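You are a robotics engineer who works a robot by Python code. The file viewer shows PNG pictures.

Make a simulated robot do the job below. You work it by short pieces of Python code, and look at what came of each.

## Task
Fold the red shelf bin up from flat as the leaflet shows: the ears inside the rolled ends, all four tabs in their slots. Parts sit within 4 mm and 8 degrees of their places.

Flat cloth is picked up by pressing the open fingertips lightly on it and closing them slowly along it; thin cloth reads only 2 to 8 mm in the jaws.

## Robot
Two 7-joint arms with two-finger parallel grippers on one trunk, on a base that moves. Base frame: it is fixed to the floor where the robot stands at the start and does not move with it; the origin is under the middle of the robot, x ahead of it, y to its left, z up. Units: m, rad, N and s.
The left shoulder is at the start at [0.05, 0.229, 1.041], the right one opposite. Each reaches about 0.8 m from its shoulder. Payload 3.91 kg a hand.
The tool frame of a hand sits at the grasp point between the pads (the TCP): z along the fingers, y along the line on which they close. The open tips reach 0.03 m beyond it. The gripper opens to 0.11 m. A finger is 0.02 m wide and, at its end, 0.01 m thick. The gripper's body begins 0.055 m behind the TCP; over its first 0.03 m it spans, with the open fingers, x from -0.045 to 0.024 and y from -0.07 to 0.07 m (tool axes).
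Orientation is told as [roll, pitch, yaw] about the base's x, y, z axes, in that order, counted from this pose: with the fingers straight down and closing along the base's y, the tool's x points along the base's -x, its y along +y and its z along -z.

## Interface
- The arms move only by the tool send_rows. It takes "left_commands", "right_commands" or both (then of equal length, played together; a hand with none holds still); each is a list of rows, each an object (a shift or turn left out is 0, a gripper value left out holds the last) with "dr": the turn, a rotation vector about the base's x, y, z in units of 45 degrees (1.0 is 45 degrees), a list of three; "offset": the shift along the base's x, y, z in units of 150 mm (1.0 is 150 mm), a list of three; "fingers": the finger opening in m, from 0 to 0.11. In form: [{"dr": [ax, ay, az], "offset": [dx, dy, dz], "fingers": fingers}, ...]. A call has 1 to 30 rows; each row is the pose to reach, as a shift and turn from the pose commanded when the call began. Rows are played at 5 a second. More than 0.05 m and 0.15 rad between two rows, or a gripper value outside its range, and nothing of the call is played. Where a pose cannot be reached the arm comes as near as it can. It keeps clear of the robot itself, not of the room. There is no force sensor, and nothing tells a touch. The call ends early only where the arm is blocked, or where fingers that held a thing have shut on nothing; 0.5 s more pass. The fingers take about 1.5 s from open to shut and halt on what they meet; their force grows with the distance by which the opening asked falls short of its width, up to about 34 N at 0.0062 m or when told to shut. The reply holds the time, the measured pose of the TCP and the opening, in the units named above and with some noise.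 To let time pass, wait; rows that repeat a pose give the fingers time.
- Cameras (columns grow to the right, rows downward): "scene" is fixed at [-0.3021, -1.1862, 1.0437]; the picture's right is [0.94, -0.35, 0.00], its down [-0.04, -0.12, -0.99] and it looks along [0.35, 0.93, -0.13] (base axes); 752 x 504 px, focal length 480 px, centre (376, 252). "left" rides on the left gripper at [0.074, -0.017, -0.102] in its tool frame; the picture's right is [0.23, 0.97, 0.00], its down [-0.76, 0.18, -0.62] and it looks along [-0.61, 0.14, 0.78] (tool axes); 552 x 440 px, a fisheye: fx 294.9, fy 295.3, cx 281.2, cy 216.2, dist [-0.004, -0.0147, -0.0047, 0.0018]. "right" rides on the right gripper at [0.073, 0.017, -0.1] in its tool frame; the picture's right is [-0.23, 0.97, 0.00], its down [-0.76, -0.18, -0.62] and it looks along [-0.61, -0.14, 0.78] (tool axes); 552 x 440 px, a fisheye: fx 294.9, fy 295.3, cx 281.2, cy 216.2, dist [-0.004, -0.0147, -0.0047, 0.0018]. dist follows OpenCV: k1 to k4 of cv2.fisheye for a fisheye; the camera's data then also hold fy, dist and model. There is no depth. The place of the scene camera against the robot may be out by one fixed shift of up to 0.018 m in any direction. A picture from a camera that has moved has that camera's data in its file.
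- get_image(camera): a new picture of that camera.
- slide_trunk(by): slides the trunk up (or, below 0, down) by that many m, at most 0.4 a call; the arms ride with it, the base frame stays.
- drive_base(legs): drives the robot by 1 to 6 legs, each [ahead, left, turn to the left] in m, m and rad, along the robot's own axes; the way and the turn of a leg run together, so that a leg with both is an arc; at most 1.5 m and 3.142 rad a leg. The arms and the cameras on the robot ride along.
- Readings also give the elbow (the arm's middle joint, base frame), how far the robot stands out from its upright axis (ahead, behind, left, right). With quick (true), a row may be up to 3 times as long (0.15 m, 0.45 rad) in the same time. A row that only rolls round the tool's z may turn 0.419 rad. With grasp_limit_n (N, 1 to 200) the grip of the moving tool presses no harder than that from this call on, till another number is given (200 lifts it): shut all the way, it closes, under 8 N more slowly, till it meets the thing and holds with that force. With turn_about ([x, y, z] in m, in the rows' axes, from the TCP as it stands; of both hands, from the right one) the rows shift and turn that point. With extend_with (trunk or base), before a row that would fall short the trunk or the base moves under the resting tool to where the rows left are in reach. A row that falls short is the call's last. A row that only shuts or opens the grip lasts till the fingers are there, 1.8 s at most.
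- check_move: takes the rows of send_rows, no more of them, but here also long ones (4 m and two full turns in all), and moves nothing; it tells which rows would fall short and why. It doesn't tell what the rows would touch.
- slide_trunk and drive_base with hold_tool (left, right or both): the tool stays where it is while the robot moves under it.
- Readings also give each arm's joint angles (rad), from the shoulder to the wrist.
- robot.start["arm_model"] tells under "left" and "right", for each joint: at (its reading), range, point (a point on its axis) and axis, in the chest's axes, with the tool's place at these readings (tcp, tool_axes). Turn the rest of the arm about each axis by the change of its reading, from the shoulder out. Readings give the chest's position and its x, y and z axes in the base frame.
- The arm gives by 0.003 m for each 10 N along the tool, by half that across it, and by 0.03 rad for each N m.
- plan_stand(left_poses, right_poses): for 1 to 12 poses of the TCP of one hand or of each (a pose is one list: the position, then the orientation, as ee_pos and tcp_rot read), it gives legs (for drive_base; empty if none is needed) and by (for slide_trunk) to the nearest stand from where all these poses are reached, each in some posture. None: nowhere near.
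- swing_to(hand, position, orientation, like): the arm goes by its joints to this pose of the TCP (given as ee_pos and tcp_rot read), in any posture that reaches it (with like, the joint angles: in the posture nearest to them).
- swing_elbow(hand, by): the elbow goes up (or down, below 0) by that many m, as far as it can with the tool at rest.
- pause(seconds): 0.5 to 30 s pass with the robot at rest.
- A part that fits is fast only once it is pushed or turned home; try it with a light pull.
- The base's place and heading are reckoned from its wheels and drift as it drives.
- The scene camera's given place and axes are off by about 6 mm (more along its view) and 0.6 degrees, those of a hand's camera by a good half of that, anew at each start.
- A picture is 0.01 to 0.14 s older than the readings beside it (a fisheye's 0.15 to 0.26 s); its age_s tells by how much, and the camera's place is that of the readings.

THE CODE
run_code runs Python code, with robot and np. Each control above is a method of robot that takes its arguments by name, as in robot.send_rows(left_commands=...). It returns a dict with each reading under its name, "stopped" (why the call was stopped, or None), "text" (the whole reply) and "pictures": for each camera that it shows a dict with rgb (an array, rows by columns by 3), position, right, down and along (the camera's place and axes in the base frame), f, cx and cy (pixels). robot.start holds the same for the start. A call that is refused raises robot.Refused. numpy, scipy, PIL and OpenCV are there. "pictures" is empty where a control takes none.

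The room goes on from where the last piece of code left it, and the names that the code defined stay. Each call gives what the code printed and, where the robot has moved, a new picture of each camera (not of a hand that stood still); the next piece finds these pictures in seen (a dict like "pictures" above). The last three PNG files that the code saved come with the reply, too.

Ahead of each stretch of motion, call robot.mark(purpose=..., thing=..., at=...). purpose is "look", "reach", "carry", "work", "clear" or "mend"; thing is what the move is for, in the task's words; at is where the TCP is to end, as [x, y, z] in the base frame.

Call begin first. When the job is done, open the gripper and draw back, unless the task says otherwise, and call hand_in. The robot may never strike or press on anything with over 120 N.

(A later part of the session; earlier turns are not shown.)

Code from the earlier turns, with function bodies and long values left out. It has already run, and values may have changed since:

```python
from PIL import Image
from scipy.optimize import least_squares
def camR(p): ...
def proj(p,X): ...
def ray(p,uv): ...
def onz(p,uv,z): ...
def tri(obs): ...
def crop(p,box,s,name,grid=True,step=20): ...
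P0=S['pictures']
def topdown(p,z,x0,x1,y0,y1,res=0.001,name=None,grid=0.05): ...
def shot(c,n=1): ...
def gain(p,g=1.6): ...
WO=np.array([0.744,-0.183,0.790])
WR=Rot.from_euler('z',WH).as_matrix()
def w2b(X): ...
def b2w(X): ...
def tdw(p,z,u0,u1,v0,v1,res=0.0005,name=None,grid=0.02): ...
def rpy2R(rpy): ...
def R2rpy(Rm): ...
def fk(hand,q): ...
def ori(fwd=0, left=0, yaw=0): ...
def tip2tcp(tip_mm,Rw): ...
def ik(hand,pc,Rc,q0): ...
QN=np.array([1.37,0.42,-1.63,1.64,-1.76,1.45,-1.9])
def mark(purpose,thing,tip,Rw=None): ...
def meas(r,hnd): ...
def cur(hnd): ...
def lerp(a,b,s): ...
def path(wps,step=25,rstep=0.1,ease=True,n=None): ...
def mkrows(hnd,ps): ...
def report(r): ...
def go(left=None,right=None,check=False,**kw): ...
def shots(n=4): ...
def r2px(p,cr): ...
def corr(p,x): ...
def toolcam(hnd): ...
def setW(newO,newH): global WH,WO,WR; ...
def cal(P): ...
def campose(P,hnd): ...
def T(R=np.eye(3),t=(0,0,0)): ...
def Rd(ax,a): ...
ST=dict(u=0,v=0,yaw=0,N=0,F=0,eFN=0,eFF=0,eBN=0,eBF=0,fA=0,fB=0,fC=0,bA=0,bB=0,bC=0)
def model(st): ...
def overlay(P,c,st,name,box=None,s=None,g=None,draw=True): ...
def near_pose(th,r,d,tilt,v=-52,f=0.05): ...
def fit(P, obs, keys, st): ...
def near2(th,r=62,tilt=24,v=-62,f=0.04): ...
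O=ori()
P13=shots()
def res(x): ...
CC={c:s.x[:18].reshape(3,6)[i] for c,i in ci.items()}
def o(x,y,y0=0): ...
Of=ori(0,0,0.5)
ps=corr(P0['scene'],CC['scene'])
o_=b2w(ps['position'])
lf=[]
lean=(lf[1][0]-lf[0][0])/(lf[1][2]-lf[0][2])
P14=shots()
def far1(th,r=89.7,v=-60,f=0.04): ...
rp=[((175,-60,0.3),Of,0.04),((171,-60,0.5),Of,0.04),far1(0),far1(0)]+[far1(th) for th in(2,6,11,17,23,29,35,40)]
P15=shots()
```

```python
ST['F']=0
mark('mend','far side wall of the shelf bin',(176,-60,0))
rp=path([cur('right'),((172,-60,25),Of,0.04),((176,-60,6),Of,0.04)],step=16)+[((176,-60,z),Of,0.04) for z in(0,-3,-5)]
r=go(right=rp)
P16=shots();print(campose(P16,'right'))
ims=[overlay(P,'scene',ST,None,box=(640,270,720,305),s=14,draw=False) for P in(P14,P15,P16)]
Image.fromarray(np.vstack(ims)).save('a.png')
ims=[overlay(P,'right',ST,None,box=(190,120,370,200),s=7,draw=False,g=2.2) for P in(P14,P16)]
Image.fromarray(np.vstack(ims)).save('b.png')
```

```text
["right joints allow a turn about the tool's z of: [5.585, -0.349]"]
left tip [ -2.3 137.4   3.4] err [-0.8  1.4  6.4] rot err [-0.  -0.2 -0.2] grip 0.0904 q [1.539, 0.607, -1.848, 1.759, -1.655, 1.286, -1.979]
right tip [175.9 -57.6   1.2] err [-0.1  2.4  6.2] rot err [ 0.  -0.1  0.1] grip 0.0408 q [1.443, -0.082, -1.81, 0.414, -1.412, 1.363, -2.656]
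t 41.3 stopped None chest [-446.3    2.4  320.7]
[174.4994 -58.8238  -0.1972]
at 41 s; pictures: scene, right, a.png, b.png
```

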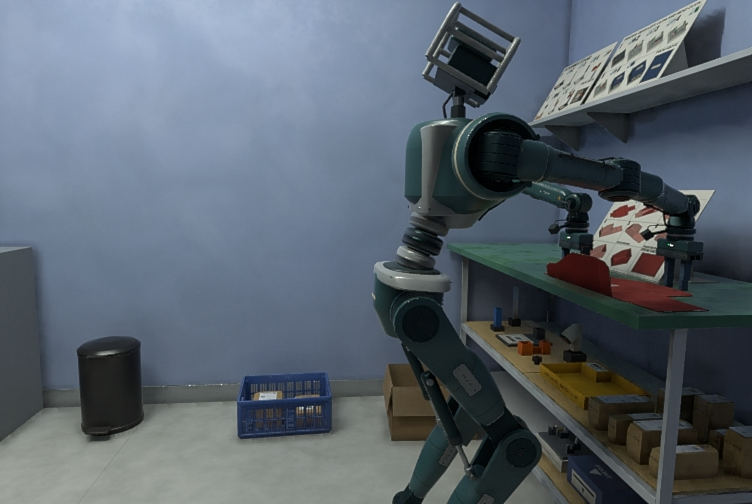

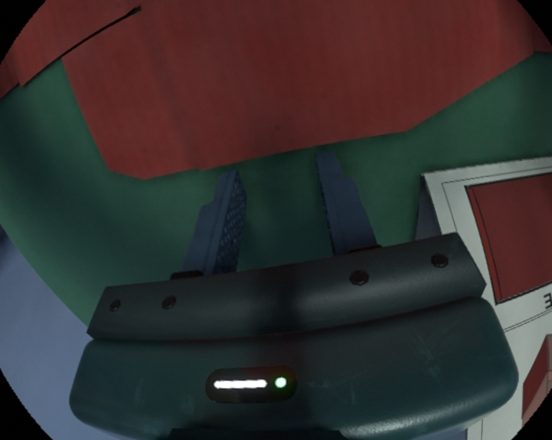

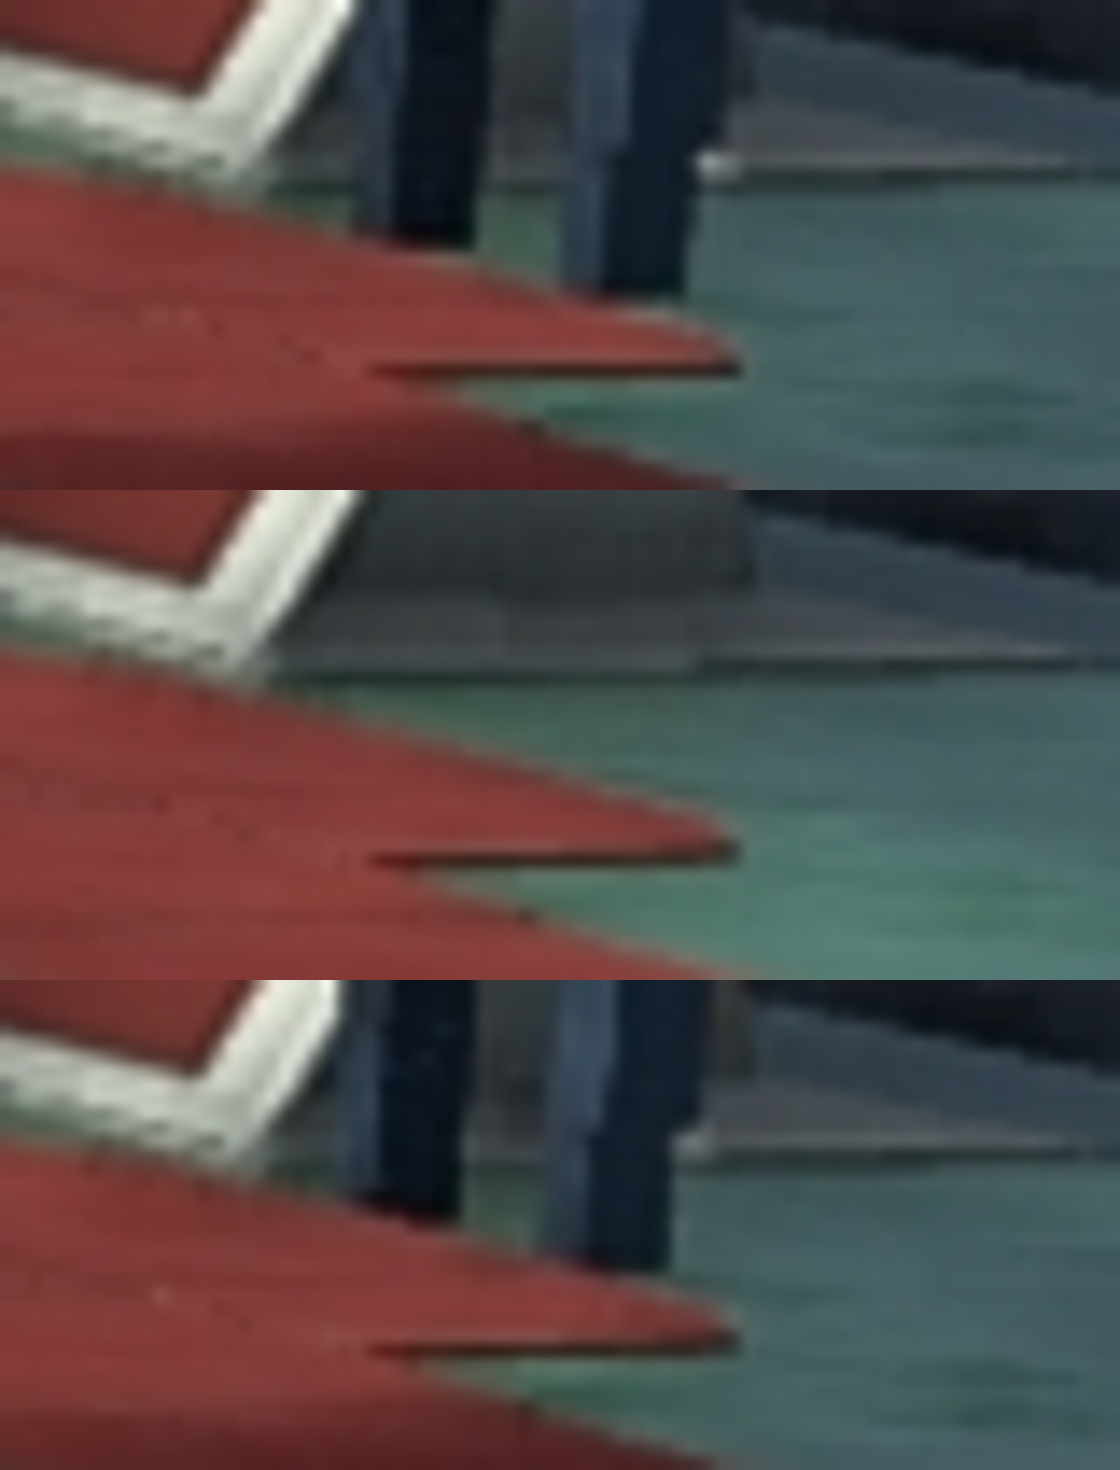

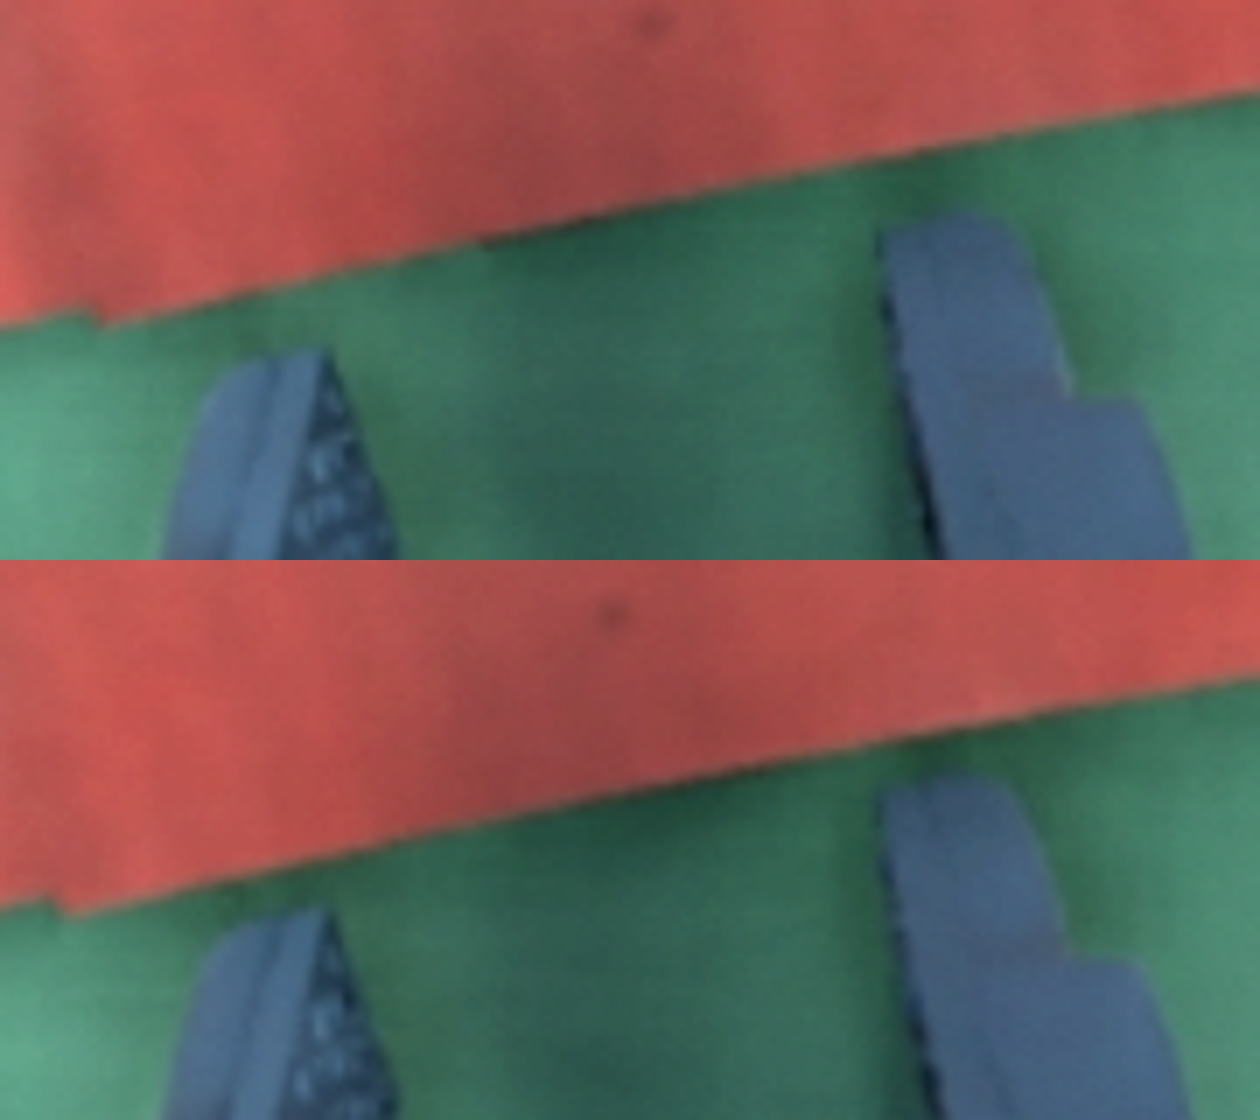

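```python
def far1(th,r=87.7,v=-60,f=0.04):
    t=np.radians(th);return (np.array([66+10+(r+2.4)*np.cos(t),v,-3+(r+2.4)*np.sin(t)]),Of,f)
mark('work','far side wall of the shelf bin',(26,-60,38))
rp=[((174,-60,-2.8),Of,0.04),((170,-60,-2.5),Of,0.04),((167,-60,-2.5),Of,0.04)]+[far1(th) for th in(0.5,2,5,9,13,16)]
r=go(right=rp)
P17=shots();print(campose(P17,'right'))
ST['F']=17
overlay(P17,'right',ST,'a.png');overlay(P17,'scene',ST,'b.png',box=(552,200,752,320))
```

```text
["right joints allow a turn about the tool's z of: [5.585, -0.349]"]
left tip [ -1.9 136.9   4.5] err [-0.4  0.9  7.5] rot err [-0.  -0.1 -0.5] grip 0.0904 q [1.541, 0.607, -1.847, 1.761, -1.653, 1.286, -1.984]
right tip [164.2 -58.6  23.9] err [1.6 1.4 2.1] rot err [ 0.  -0.1  0.1] grip 0.0409 q [1.51, 0.033, -1.812, 0.667, -1.417, 1.374, -2.524]
t 43.4 stopped None chest [-445.8    2.2  320.5]
[162.5686 -59.2405  22.3029]
at 43 s; pictures: scene, right, a.png, b.png
```

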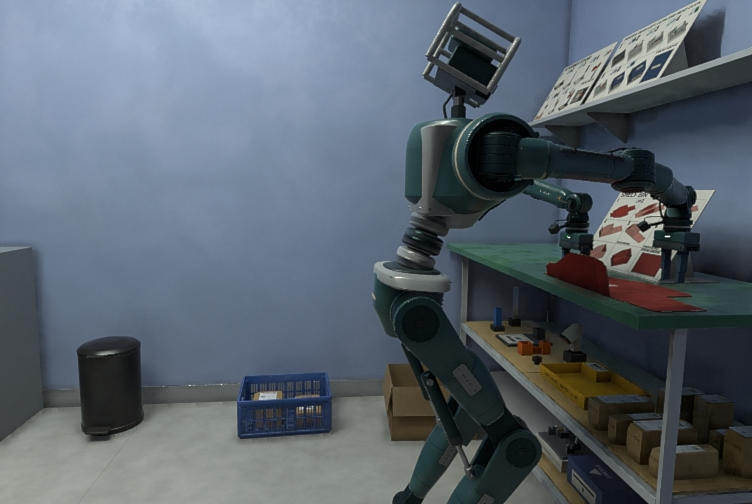

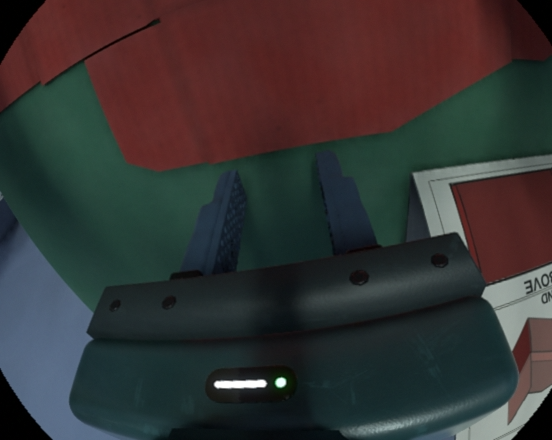

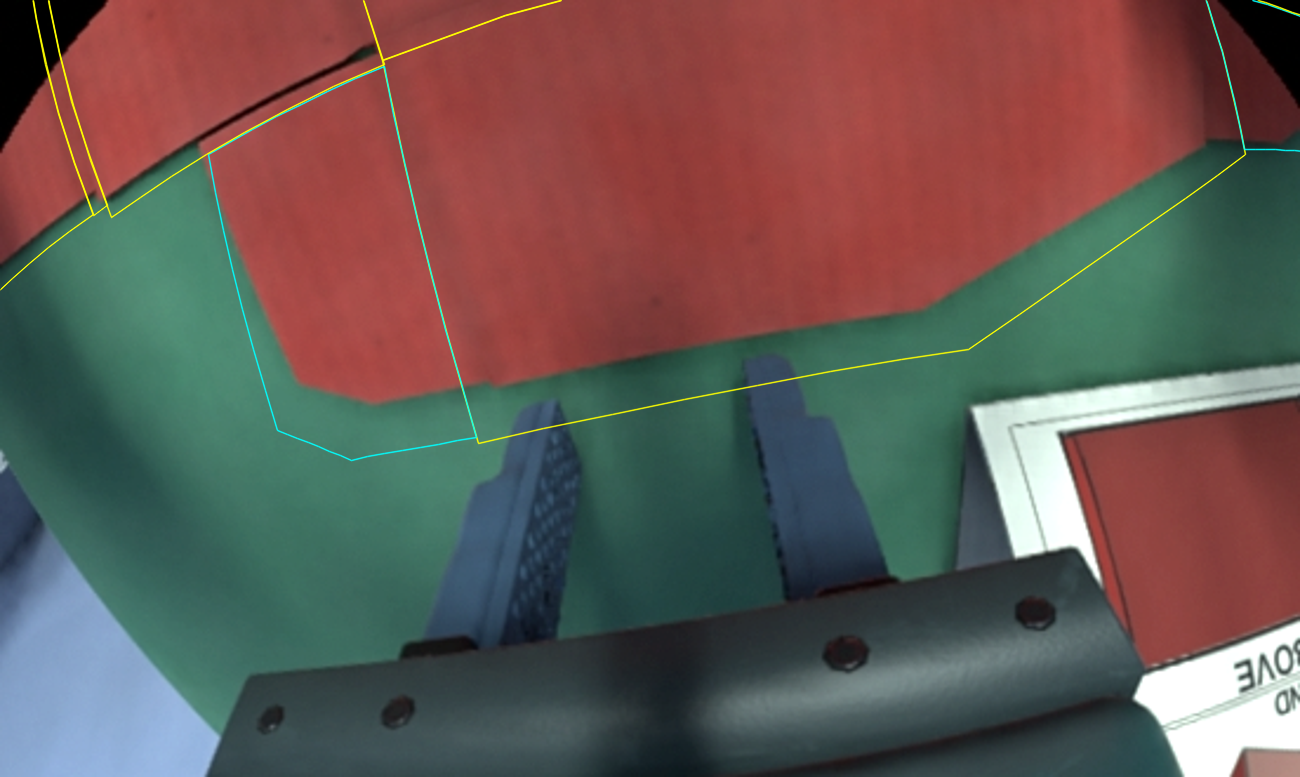

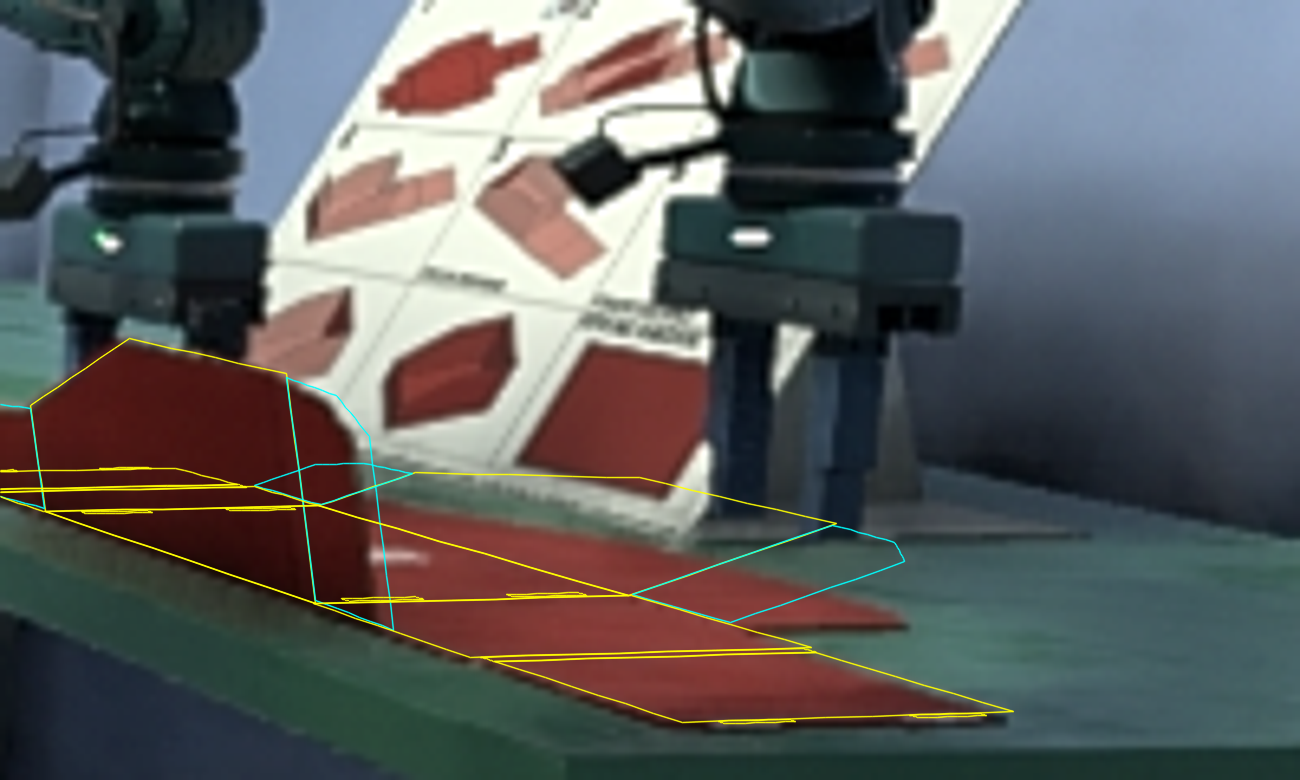

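```python
obs=[('right','F',1,o(498,386)),('right','F',2,o(923,309)),('right','F',3,o(1208,143)),('right','eBF',3,o(298,382)),('right','eBF',2,o(375,404)),('right','eBF',4,o(199,141)),('right','bA',2,o(104,202))]
st=dict(ST,F=0,dz=1);st.update(fit(P17,obs,['u','v','yaw','F'],st))
overlay(P17,'left',st,'a.png');overlay(P17,'right',st,'b.png')
a=np.dstack([gain(P13['left'],2.2)['rgb'][...,0],gain(P17['left'],2.2)['rgb'][...,0],gain(P17['left'],2.2)['rgb'][...,0]])
Image.fromarray(a).crop((0,0,552,330)).resize((1300,777),Image.BICUBIC).save('c.png')
```

```text
{'u': np.float64(-2.6), 'v': np.float64(1.4), 'yaw': np.float64(-0.3), 'F': np.float64(-0.5)} [-2.2  0.5 -0.5 -0.5  1.   0.1  2.3  0.4  0.7  0.2  0.1 -0.9 -1.  -0. ]
at 43 s; pictures: a.png, b.png, c.png
```

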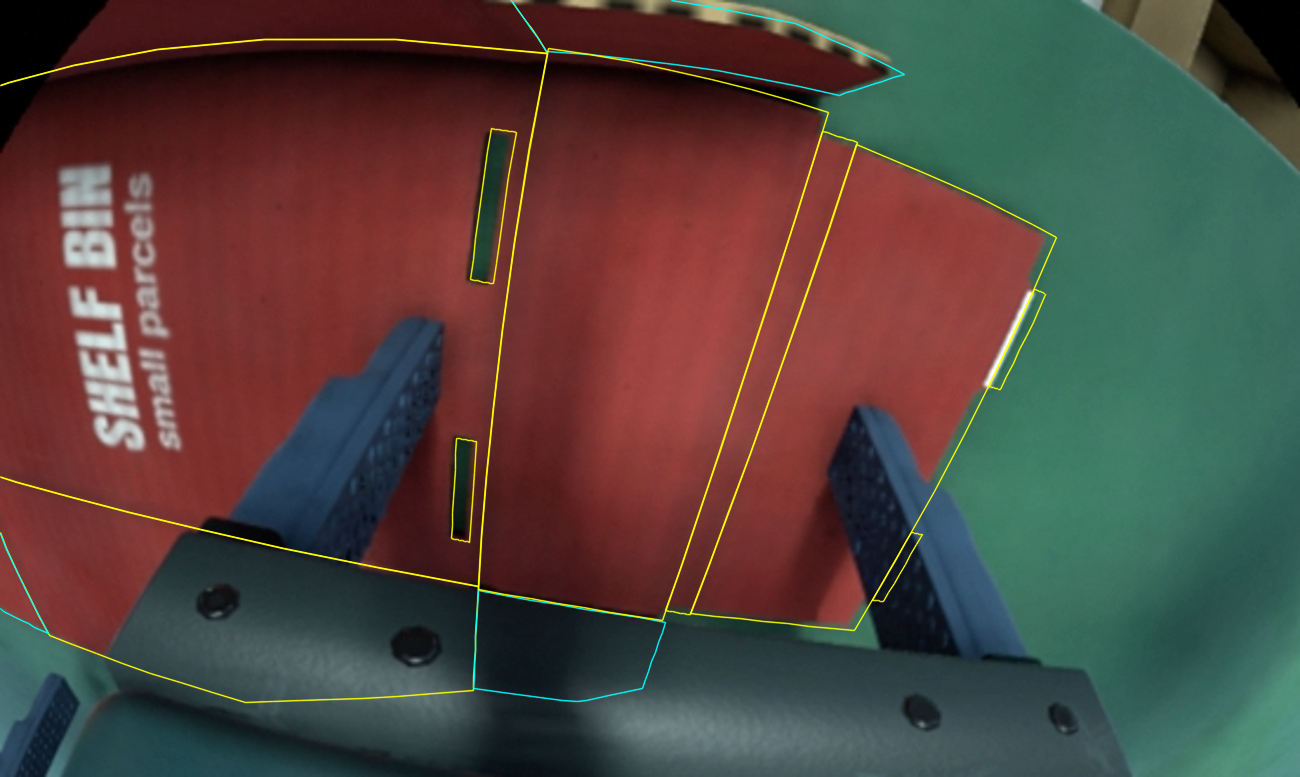

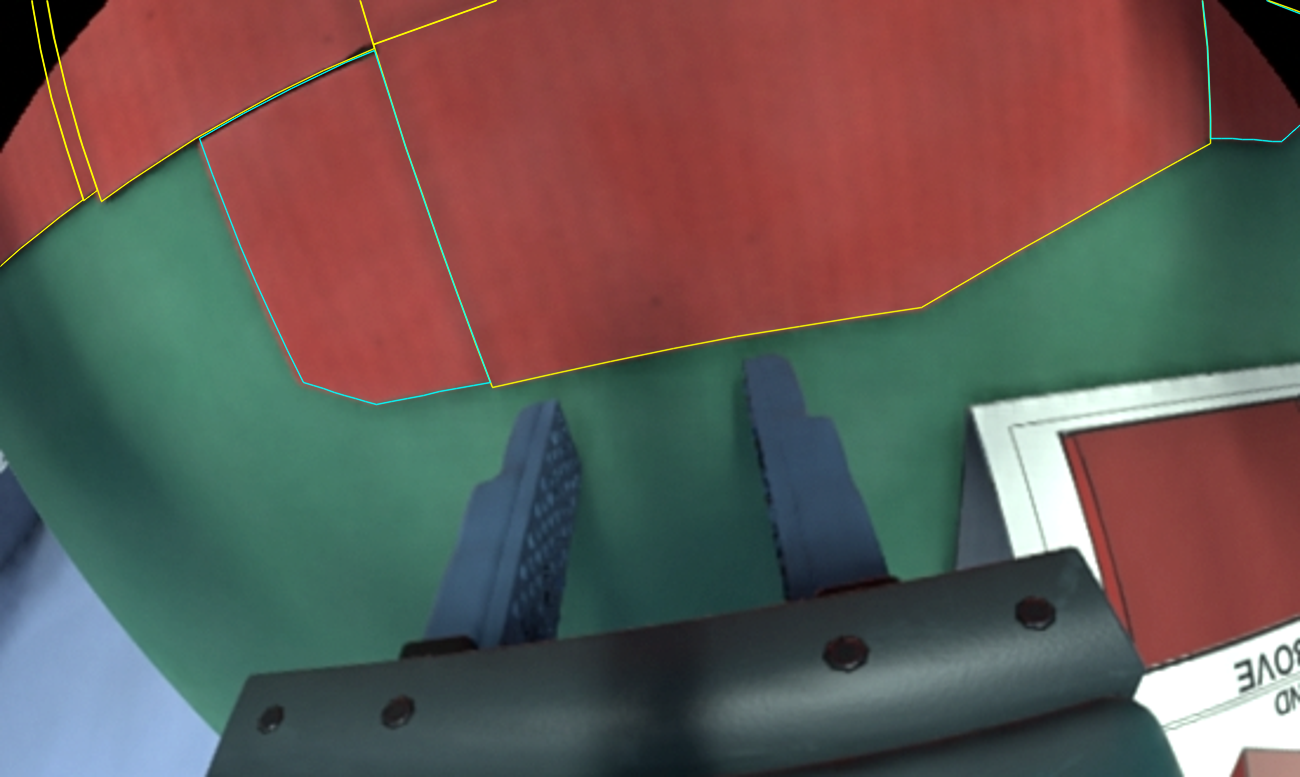

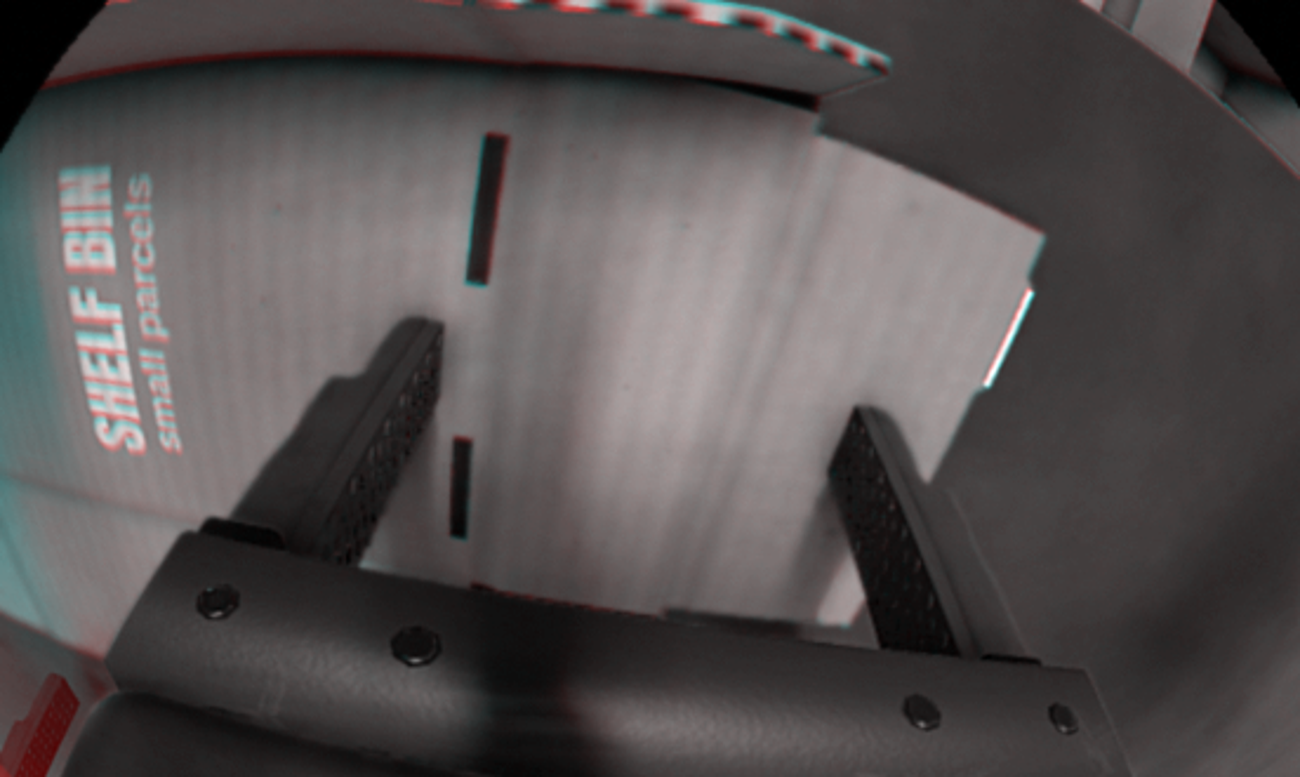

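```python
ST.update(u=-2.6,v=0.8,yaw=-0.3,F=0)
Of=ori(0,0,-1.0)
mark('work','far side wall of the shelf bin',(40,-60,85))
rp=[((167,-60,17),Of,0.04),((172,-60,8),Of,0.04),((173,-60,1),Of,0.04),((173,-60,-3.5),Of,0.04),((171,-60,-3.3),Of,0.04),((167,-60,-3),Of,0.04)]
for th,c,rr in((0,3.5,92.5),(2,6.5,92.5),(6,9.5,92.5),(12,12,92.5),(20,14,92.5),(29,15.5,92.5),(39,16.5,92),(50,16.5,91),(61,16,90.5),(72,16,90),(83,16,89.5),(94,16,89.5),(102,16,89.5)):
    t=np.radians(th);rp.append((np.array([74.1-c+rr*np.cos(t),-60,-3+1.5*min(1,th/50)+rr*np.sin(t)]),ori(0,0,-1-c/16*3),0.04))
r=go(right=rp)
P18=shots();print(campose(P18,'right'))
st=dict(ST,F=102,u=-12,yaw=-4)
overlay(P18,'right',st,'a.png');overlay(P18,'scene',st,'b.png',box=(552,200,752,320))
```

```text
["right joints allow a turn about the tool's z of: [5.236, -1.047]"]
left tip [ -1.9 136.7   4.5] err [-0.4  0.7  7.5] rot err [-0.  -0.1 -0.3] grip 0.0904 q [1.539, 0.607, -1.847, 1.761, -1.653, 1.286, -1.983]
right tip [ 39.5 -59.2  85.8] err [-0.   0.8 -0.2] rot err [ 0.1 -0.2  0.2] grip 0.0409 q [1.724, 0.365, -1.836, 1.536, -1.417, 1.368, -1.932]
t 47.7 stopped None chest [-445.7    2.1  320.9]
[ 38.3362 -59.1018  84.3259]
at 48 s; pictures: scene, right, a.png, b.png
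```

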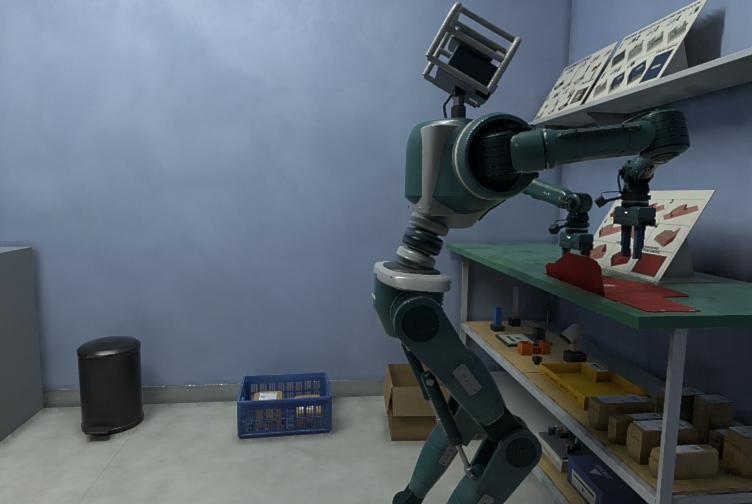

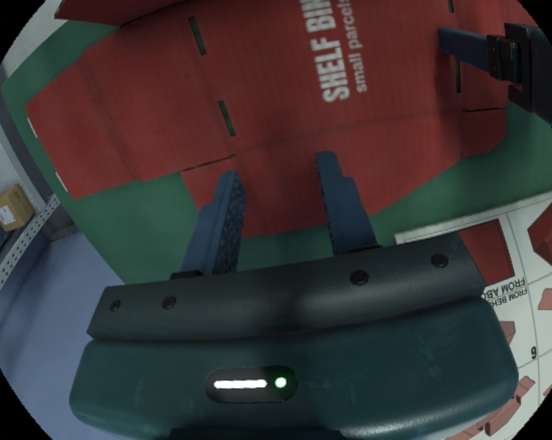

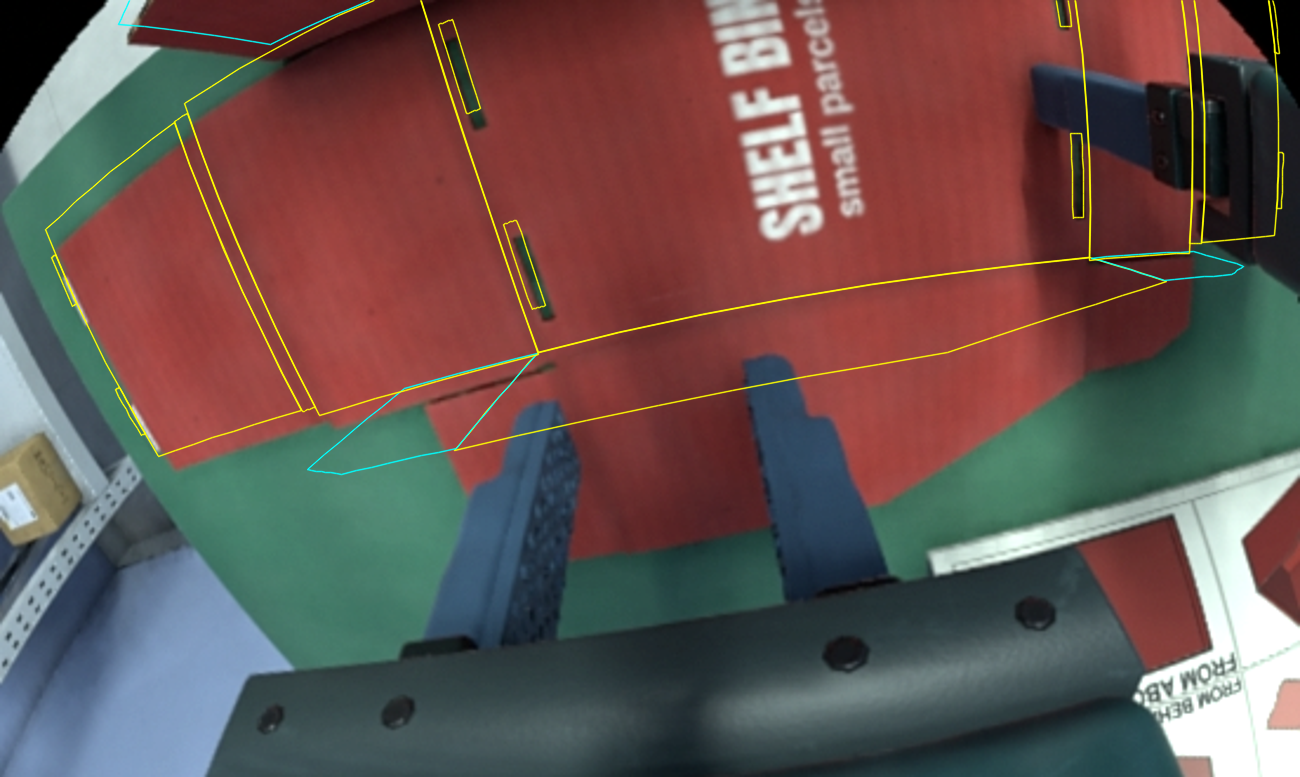

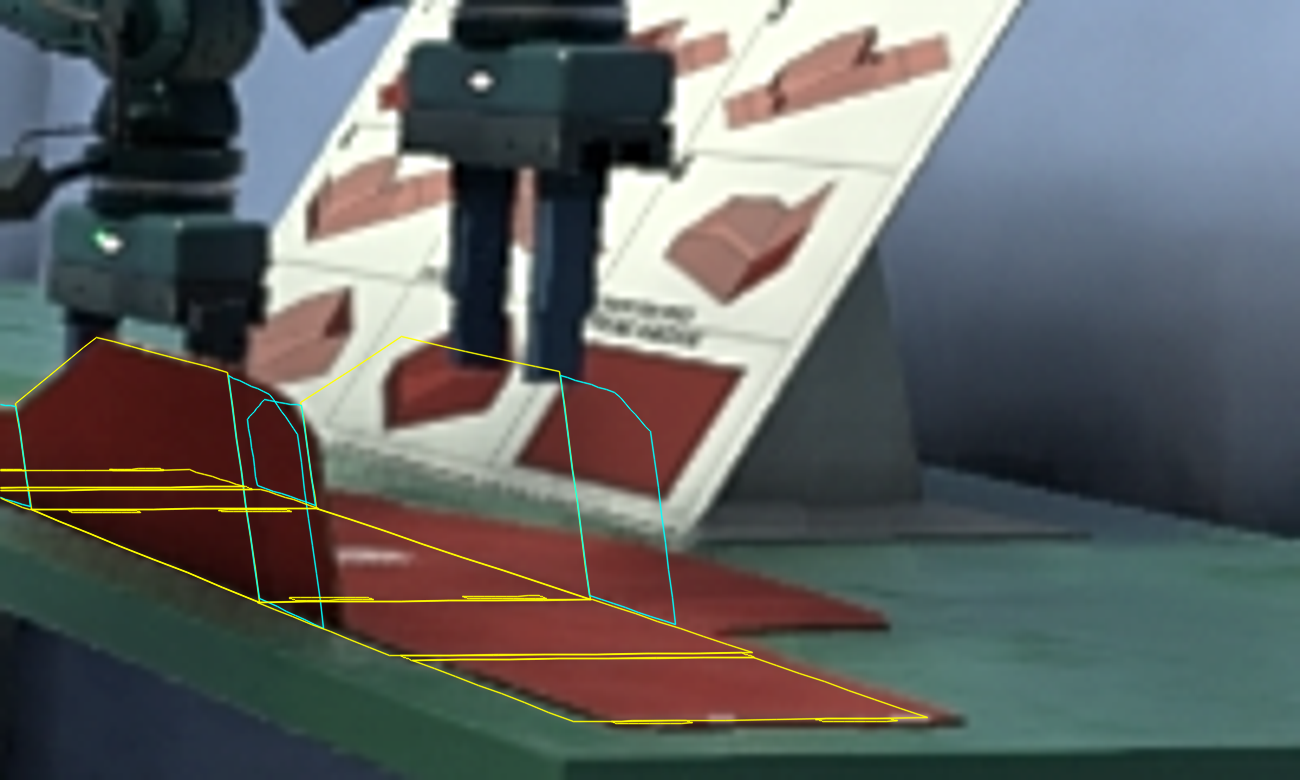

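```python
def fitc(P,obs,keys,st):
    def f(x):
        s_=dict(st);s_.update(zip(keys,x));m=model(s_)
        return np.concatenate([proj(corr(P[c],CC[c]),w2b((m[n].mean(0) if i=='c' else m[n][i])/1000))-uv for c,n,i,uv in obs])
    s_=least_squares(f,[st.get(k,0) for k in keys]);print({k:round(float(v),1) for k,v in zip(keys,s_.x)},np.round(s_.fun,1));return dict(zip(keys,s_.x))
fit=fitc
obs=[('right','sBN','c',o(465,82)),('right','sBF','c',o(533,277)),('right','sFF','c',o(1078,178)),('right','bC',3,o(58,247)),('right','bC',2,o(175,468)),('right','F',3,o(1088,375)),('right','eBF',4,o(426,403)),('right','bA',2,o(335,428))]
ST.update(fit(P18,obs,['u','v','yaw'],dict(ST,dz=1)))
pr=corr(P13['right'],CC['right'])
print([np.round(b2w(onz(pr,o(*uv),WO[2]))*1000,1) for uv in((137,359),(220,510),(325,660),(500,205),(900,148),(1280,148))])
pr=corr(P18['right'],CC['right'])
print([np.round(b2w(onz(pr,o(*uv),WO[2]))*1000,1) for uv in((4,210),(100,430),(245,655),(928,551),(1295,451))])
def b2blank(st,u,v):
    return Rd('z',st['yaw'])@[u,v,0]+[st['u'],st['v'],0]
ch=np.array(r['chest position']);CA=np.array(r['chest axes']).T
for hnd,tip,Rw in [('left',(-162,-88,-28),ori(24)),('left',(-178,-88,25),ori(16)),('left',(-24,-88,36),O),('left',(100,-10,20),O),('left',(0,-122,3),O),('right',(0,115,3),O),('right',(-100,-290,15),ori(0,0,180)),('right',(0,-380,-20),ori(0,24,180))]:
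    q0=QN.copy()
    if Rw[1,1]<0:q0[6]=1
    q,e,mg=ik(hnd,CA.T@(w2b(tip2tcp(tip,Rw))-ch),CA.T@WR@Rw,q0);print(hnd,tip,np.round(q,2),round(e,1),round(mg.min(),2),fk(hnd,q)[2][3])
n0=near_pose(0,95.5,28,24,-88,0.04)
```

```text
{'u': -9.1, 'v': 2.2, 'yaw': -2.7} [ 0.3 -0.9  1.   0.5  2.8  0.1 -2.7  0.5 -1.5  1.7  1.5  0.1 -2.2  0.4 -0.9  0.8]
[array([-123.1, -313. ,    0. ]), array([ -28.4, -316.8,    0. ]), array([  94.1, -319.8,    0. ]), array([-125.6, -112.6,    0. ]), array([-117.1,   33.3,    0. ]), array([-118.3,  239.3,    0. ])]
[array([-119.5, -313.3,    0. ]), array([   2.2, -326.9,    0. ]), array([ 158.7, -349.2,    0. ]), array([186.6,  21.3,   0. ]), array([192. , 254.4,   0. ])]
left (-162, -88, -28) [ 1.29 -0.15 -1.91  1.93 -2.29  1.63 -0.97] 0.0 0.26 [ 0.3403  0.1651 -0.09  ]
left (-178, -88, 25) [ 1.47 -0.14 -1.8   1.99 -1.98  1.57 -0.97] 0.0 0.26 [ 0.3524  0.1672 -0.0343]
left (-24, -88, 36) [ 1.52 -0.03 -1.72  1.39 -1.59  1.42 -1.72] 0.0 0.37 [ 0.3585  0.1988 -0.019 ]
left (100, -10, 20) [ 1.49  0.02 -1.72  0.97 -1.55  1.39 -2.19] 0.0 0.42 [ 0.3589  0.2159 -0.0292]
left (0, -122, 3) [ 1.38 -0.17 -1.64  1.11 -1.73  1.45 -1.85] 0.0 0.23 [ 0.3457  0.1555 -0.06  ]
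right (0, 115, 3) [ 1.39 -0.13 -1.66  1.17 -1.71  1.44 -1.83] 0.0 0.28 [ 0.3498 -0.1704 -0.0561]
right (-100, -290, 15) [ 1.44  1.27 -1.75  2.2  -1.78  1.35  0.95] 0.0 0.32 [ 0.1588 -0.5194 -0.0174]
right (0, -380, -20) [ 1.21  1.24 -1.55  1.44 -1.21  1.18  0.06] 0.0 0.82 [ 0.163  -0.5153 -0.0419]
at 48 s; pictures: none, as the robot has not moved
```

```python
hp=b2blank(ST,0,114);Oh=ori(0,0,ST['yaw']);print(hp)
lp=path([cur('left'),((-1.5,138,15),O,0.09),((-10,200,70),O,0.07),((-50,290,125),O,0.04)],step=28)
rp=[cur('right')]*2+path([cur('right'),((10,20,70),Oh,0.047),((hp[0],hp[1]-8,30),Oh,0.047),((hp[0],hp[1],12),Oh,0.047)],step=22)+[((hp[0],hp[1],z),Oh,0.047) for z in(6,2,-1,-3)]
go(left=lp,right=rp,check=True)
print([round(float(a[0][1]-b[0][1])) for a,b in zip(lp+[lp[-1]]*10,rp)])
```

```text
[ -3.6759 116.0801   0.    ]
17 rows: every row is in reach
[197, 214, 225, 226, 228, 231, 233, 236, 229, 210, 192, 178, 174, 174, 174, 174, 174]
at 48 s; pictures: scene
```

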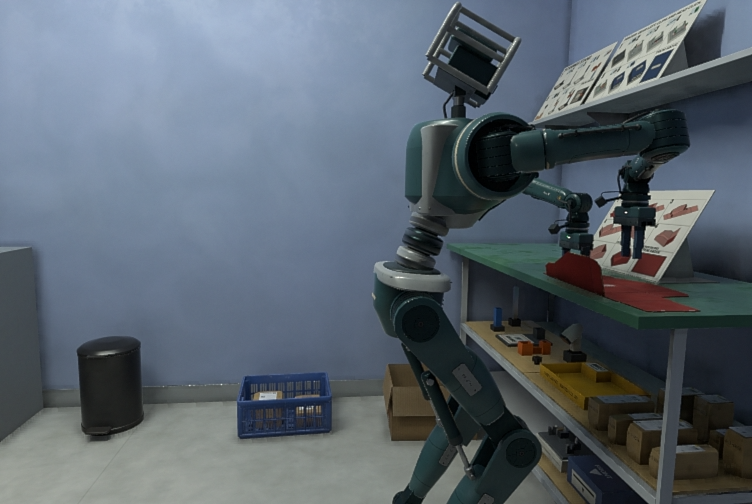

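```python
mark('reach','floor panel of the shelf bin',(hp[0],hp[1],3))
r=go(left=lp,right=rp)
P19=shots();print(campose(P19,'right'))
ST0=dict(ST)
def turn_state(s):
    return dict(ST0,yaw=ST0['yaw']*(1-s)-180*s,u=ST0['u']*(1-s)-42*np.sin(np.pi*s),v=ST0['v']*(1-s)-140*s)
def turn_pose(s,z=-3):
    st=turn_state(s);p=b2blank(st,0,114);return (np.array([p[0],p[1],z]),ori(0,0,st['yaw']),0.047)
for s_ in np.linspace(0,1,13):
    pts=np.concatenate([np.concatenate([np.linspace(p[i],p[(i+1)%len(p)],10) for i in range(len(p))]) for p in model(turn_state(s_)).values()])
    d=np.hypot(np.maximum(186-pts[:,0],0),np.maximum(18-pts[:,1],0)).min()
    print(round(s_,2),np.round(turn_pose(s_)[0]),round(d),round(pts[:,0].min()))
go(right=[turn_pose(s_) for s_ in np.linspace(0,1,29)[1:]],check=True)
overlay(P19,'right',ST,'a.png');overlay(P19,'left',ST,'b.png')
```

```text
["left joints allow a turn about the tool's z of: [0.698, -5.236]", "right joints allow a turn about the tool's z of: [4.887, -1.222]"]
left tip [-48.5 290.7 125. ] err [1.5 0.7 0. ] rot err [-0.1  0.1  0. ] grip 0.0398 q [1.772, 1.154, -1.735, 2.033, -1.487, 1.555, -2.274]
right tip [ -1.8 116.3   4.2] err [1.9 0.2 7.2] rot err [-0.1  0.1  0.1] grip 0.0455 q [1.541, -0.164, -1.88, 1.161, -1.473, 1.281, -1.778]
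t 51.3 stopped None chest [-445.8    2.2  320.8]
[ -3.7752 117.5379   3.6177]
0.0 [ -4. 116.  -3.] 38 -102
0.08 [15. 99. -3.] 56 -166
0.17 [32. 75. -3.] 46 -237
0.25 [47. 44. -3.] 27 -294
0.33 [58.  9. -3.] 18 -331
0.42 [ 65. -31.  -3.] 29 -347
0.5 [ 67. -72.  -3.] 37 -346
0.58 [  65. -112.   -3.] 89 -344
0.67 [  58. -151.   -3.] 131 -324
0.75 [  48. -186.   -3.] 160 -282
0.83 [  34. -215.   -3.] 162 -226
0.92 [  17. -238.   -3.] 143 -197
1.0 [   0. -254.   -3.] 101 -160
28 rows: every row is in reach
at 51 s; pictures: scene, right, left, a.png, b.png
```

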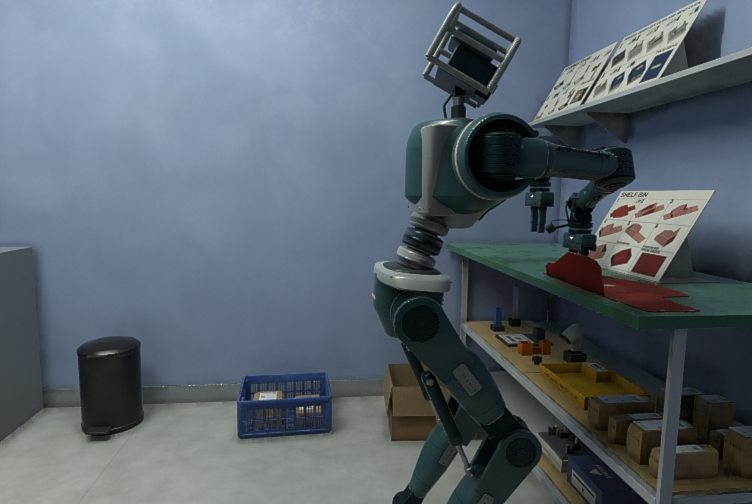

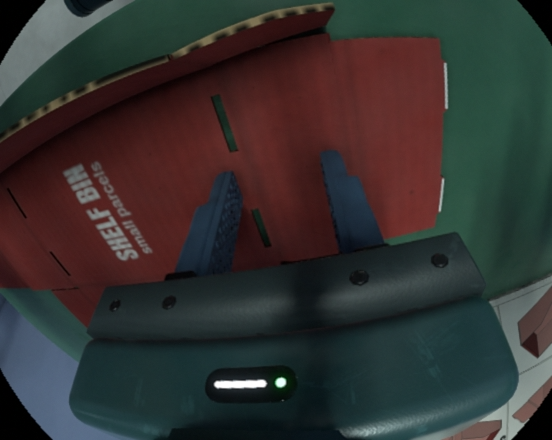

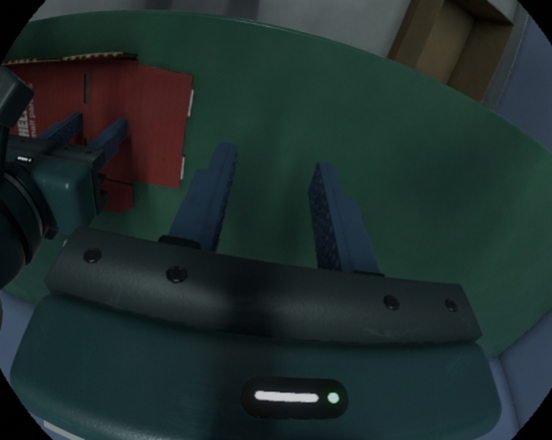

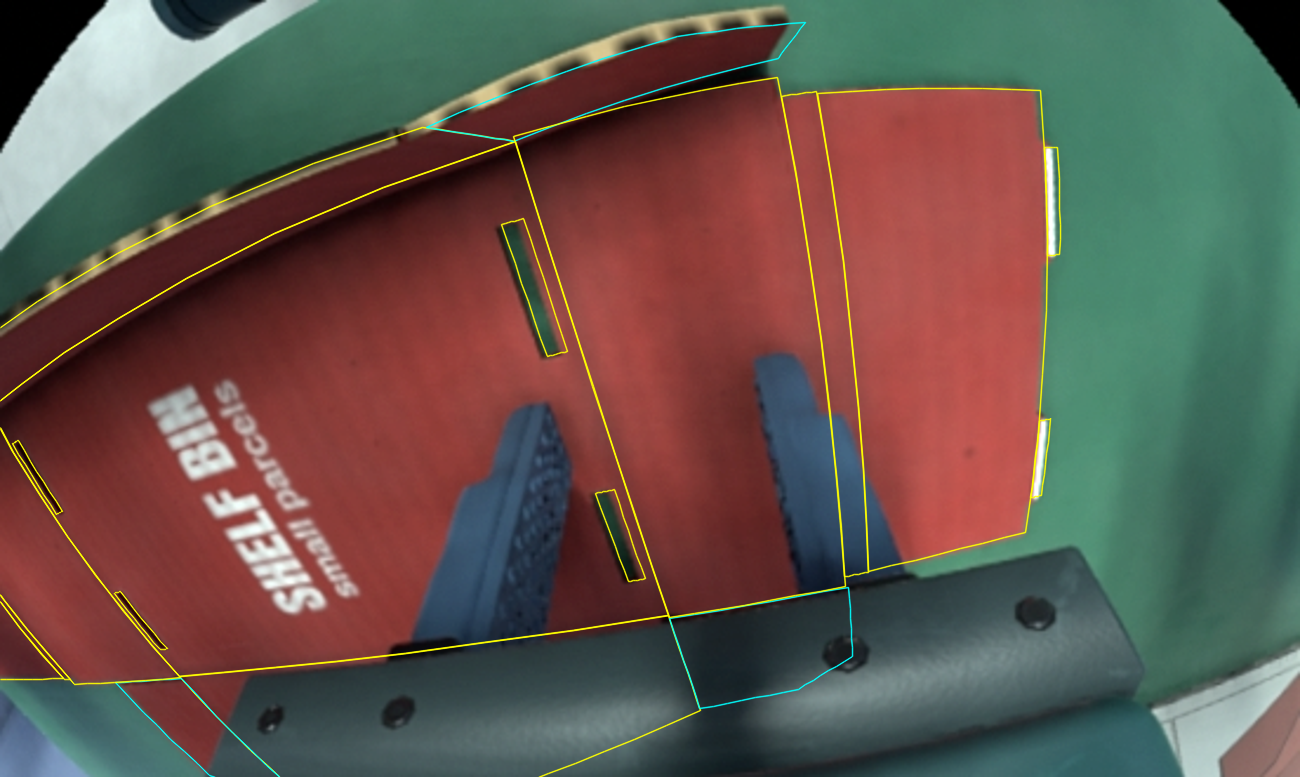

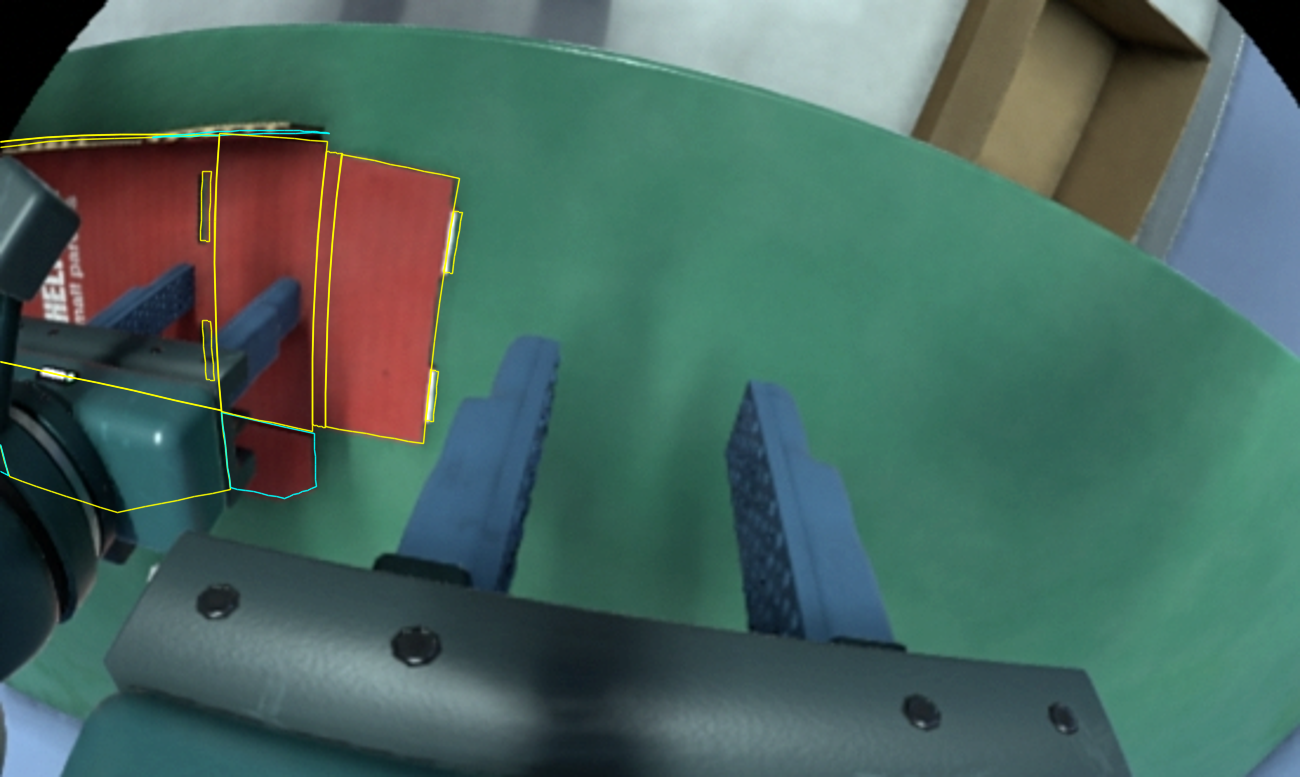

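```python
def turn_state(s):
    return dict(ST0,yaw=ST0['yaw']*(1-s)-180*s,u=ST0['u']*(1-s)-48*np.sin(np.pi*s),v=ST0['v']*(1-s)-140*s)
mark('carry','shelf bin blank',(0,-254,3))
r=go(right=[turn_pose(s_,-1.5) for s_ in(0.01,0.035,0.065,0.095,0.125,0.15)])
P20=shots();print(campose(P20,'right'))
overlay(P20,'right',turn_state(0.15),'a.png');overlay(P20,'scene',turn_state(0.15),'b.png',box=(470,190,752,340))
```

```text
["right joints allow a turn about the tool's z of: [4.538, -1.571]"]
left tip [-49.  291.  123.8] err [ 1.   1.  -1.2] rot err [-0.2  0.1  0. ] grip 0.0398 q [1.773, 1.154, -1.735, 2.032, -1.485, 1.555, -2.274]
right tip [23.6 86.5  3.4] err [-2.7  6.2  4.9] rot err [0.4 0.1 0.1] grip 0.0469 q [1.548, -0.084, -1.887, 1.161, -1.459, 1.269, -1.4]
t 53.0 stopped None chest [-445.9    2.8  320.6]
[22.1397 84.1785  3.4026]
at 53 s; pictures: scene, right, a.png, b.png
```

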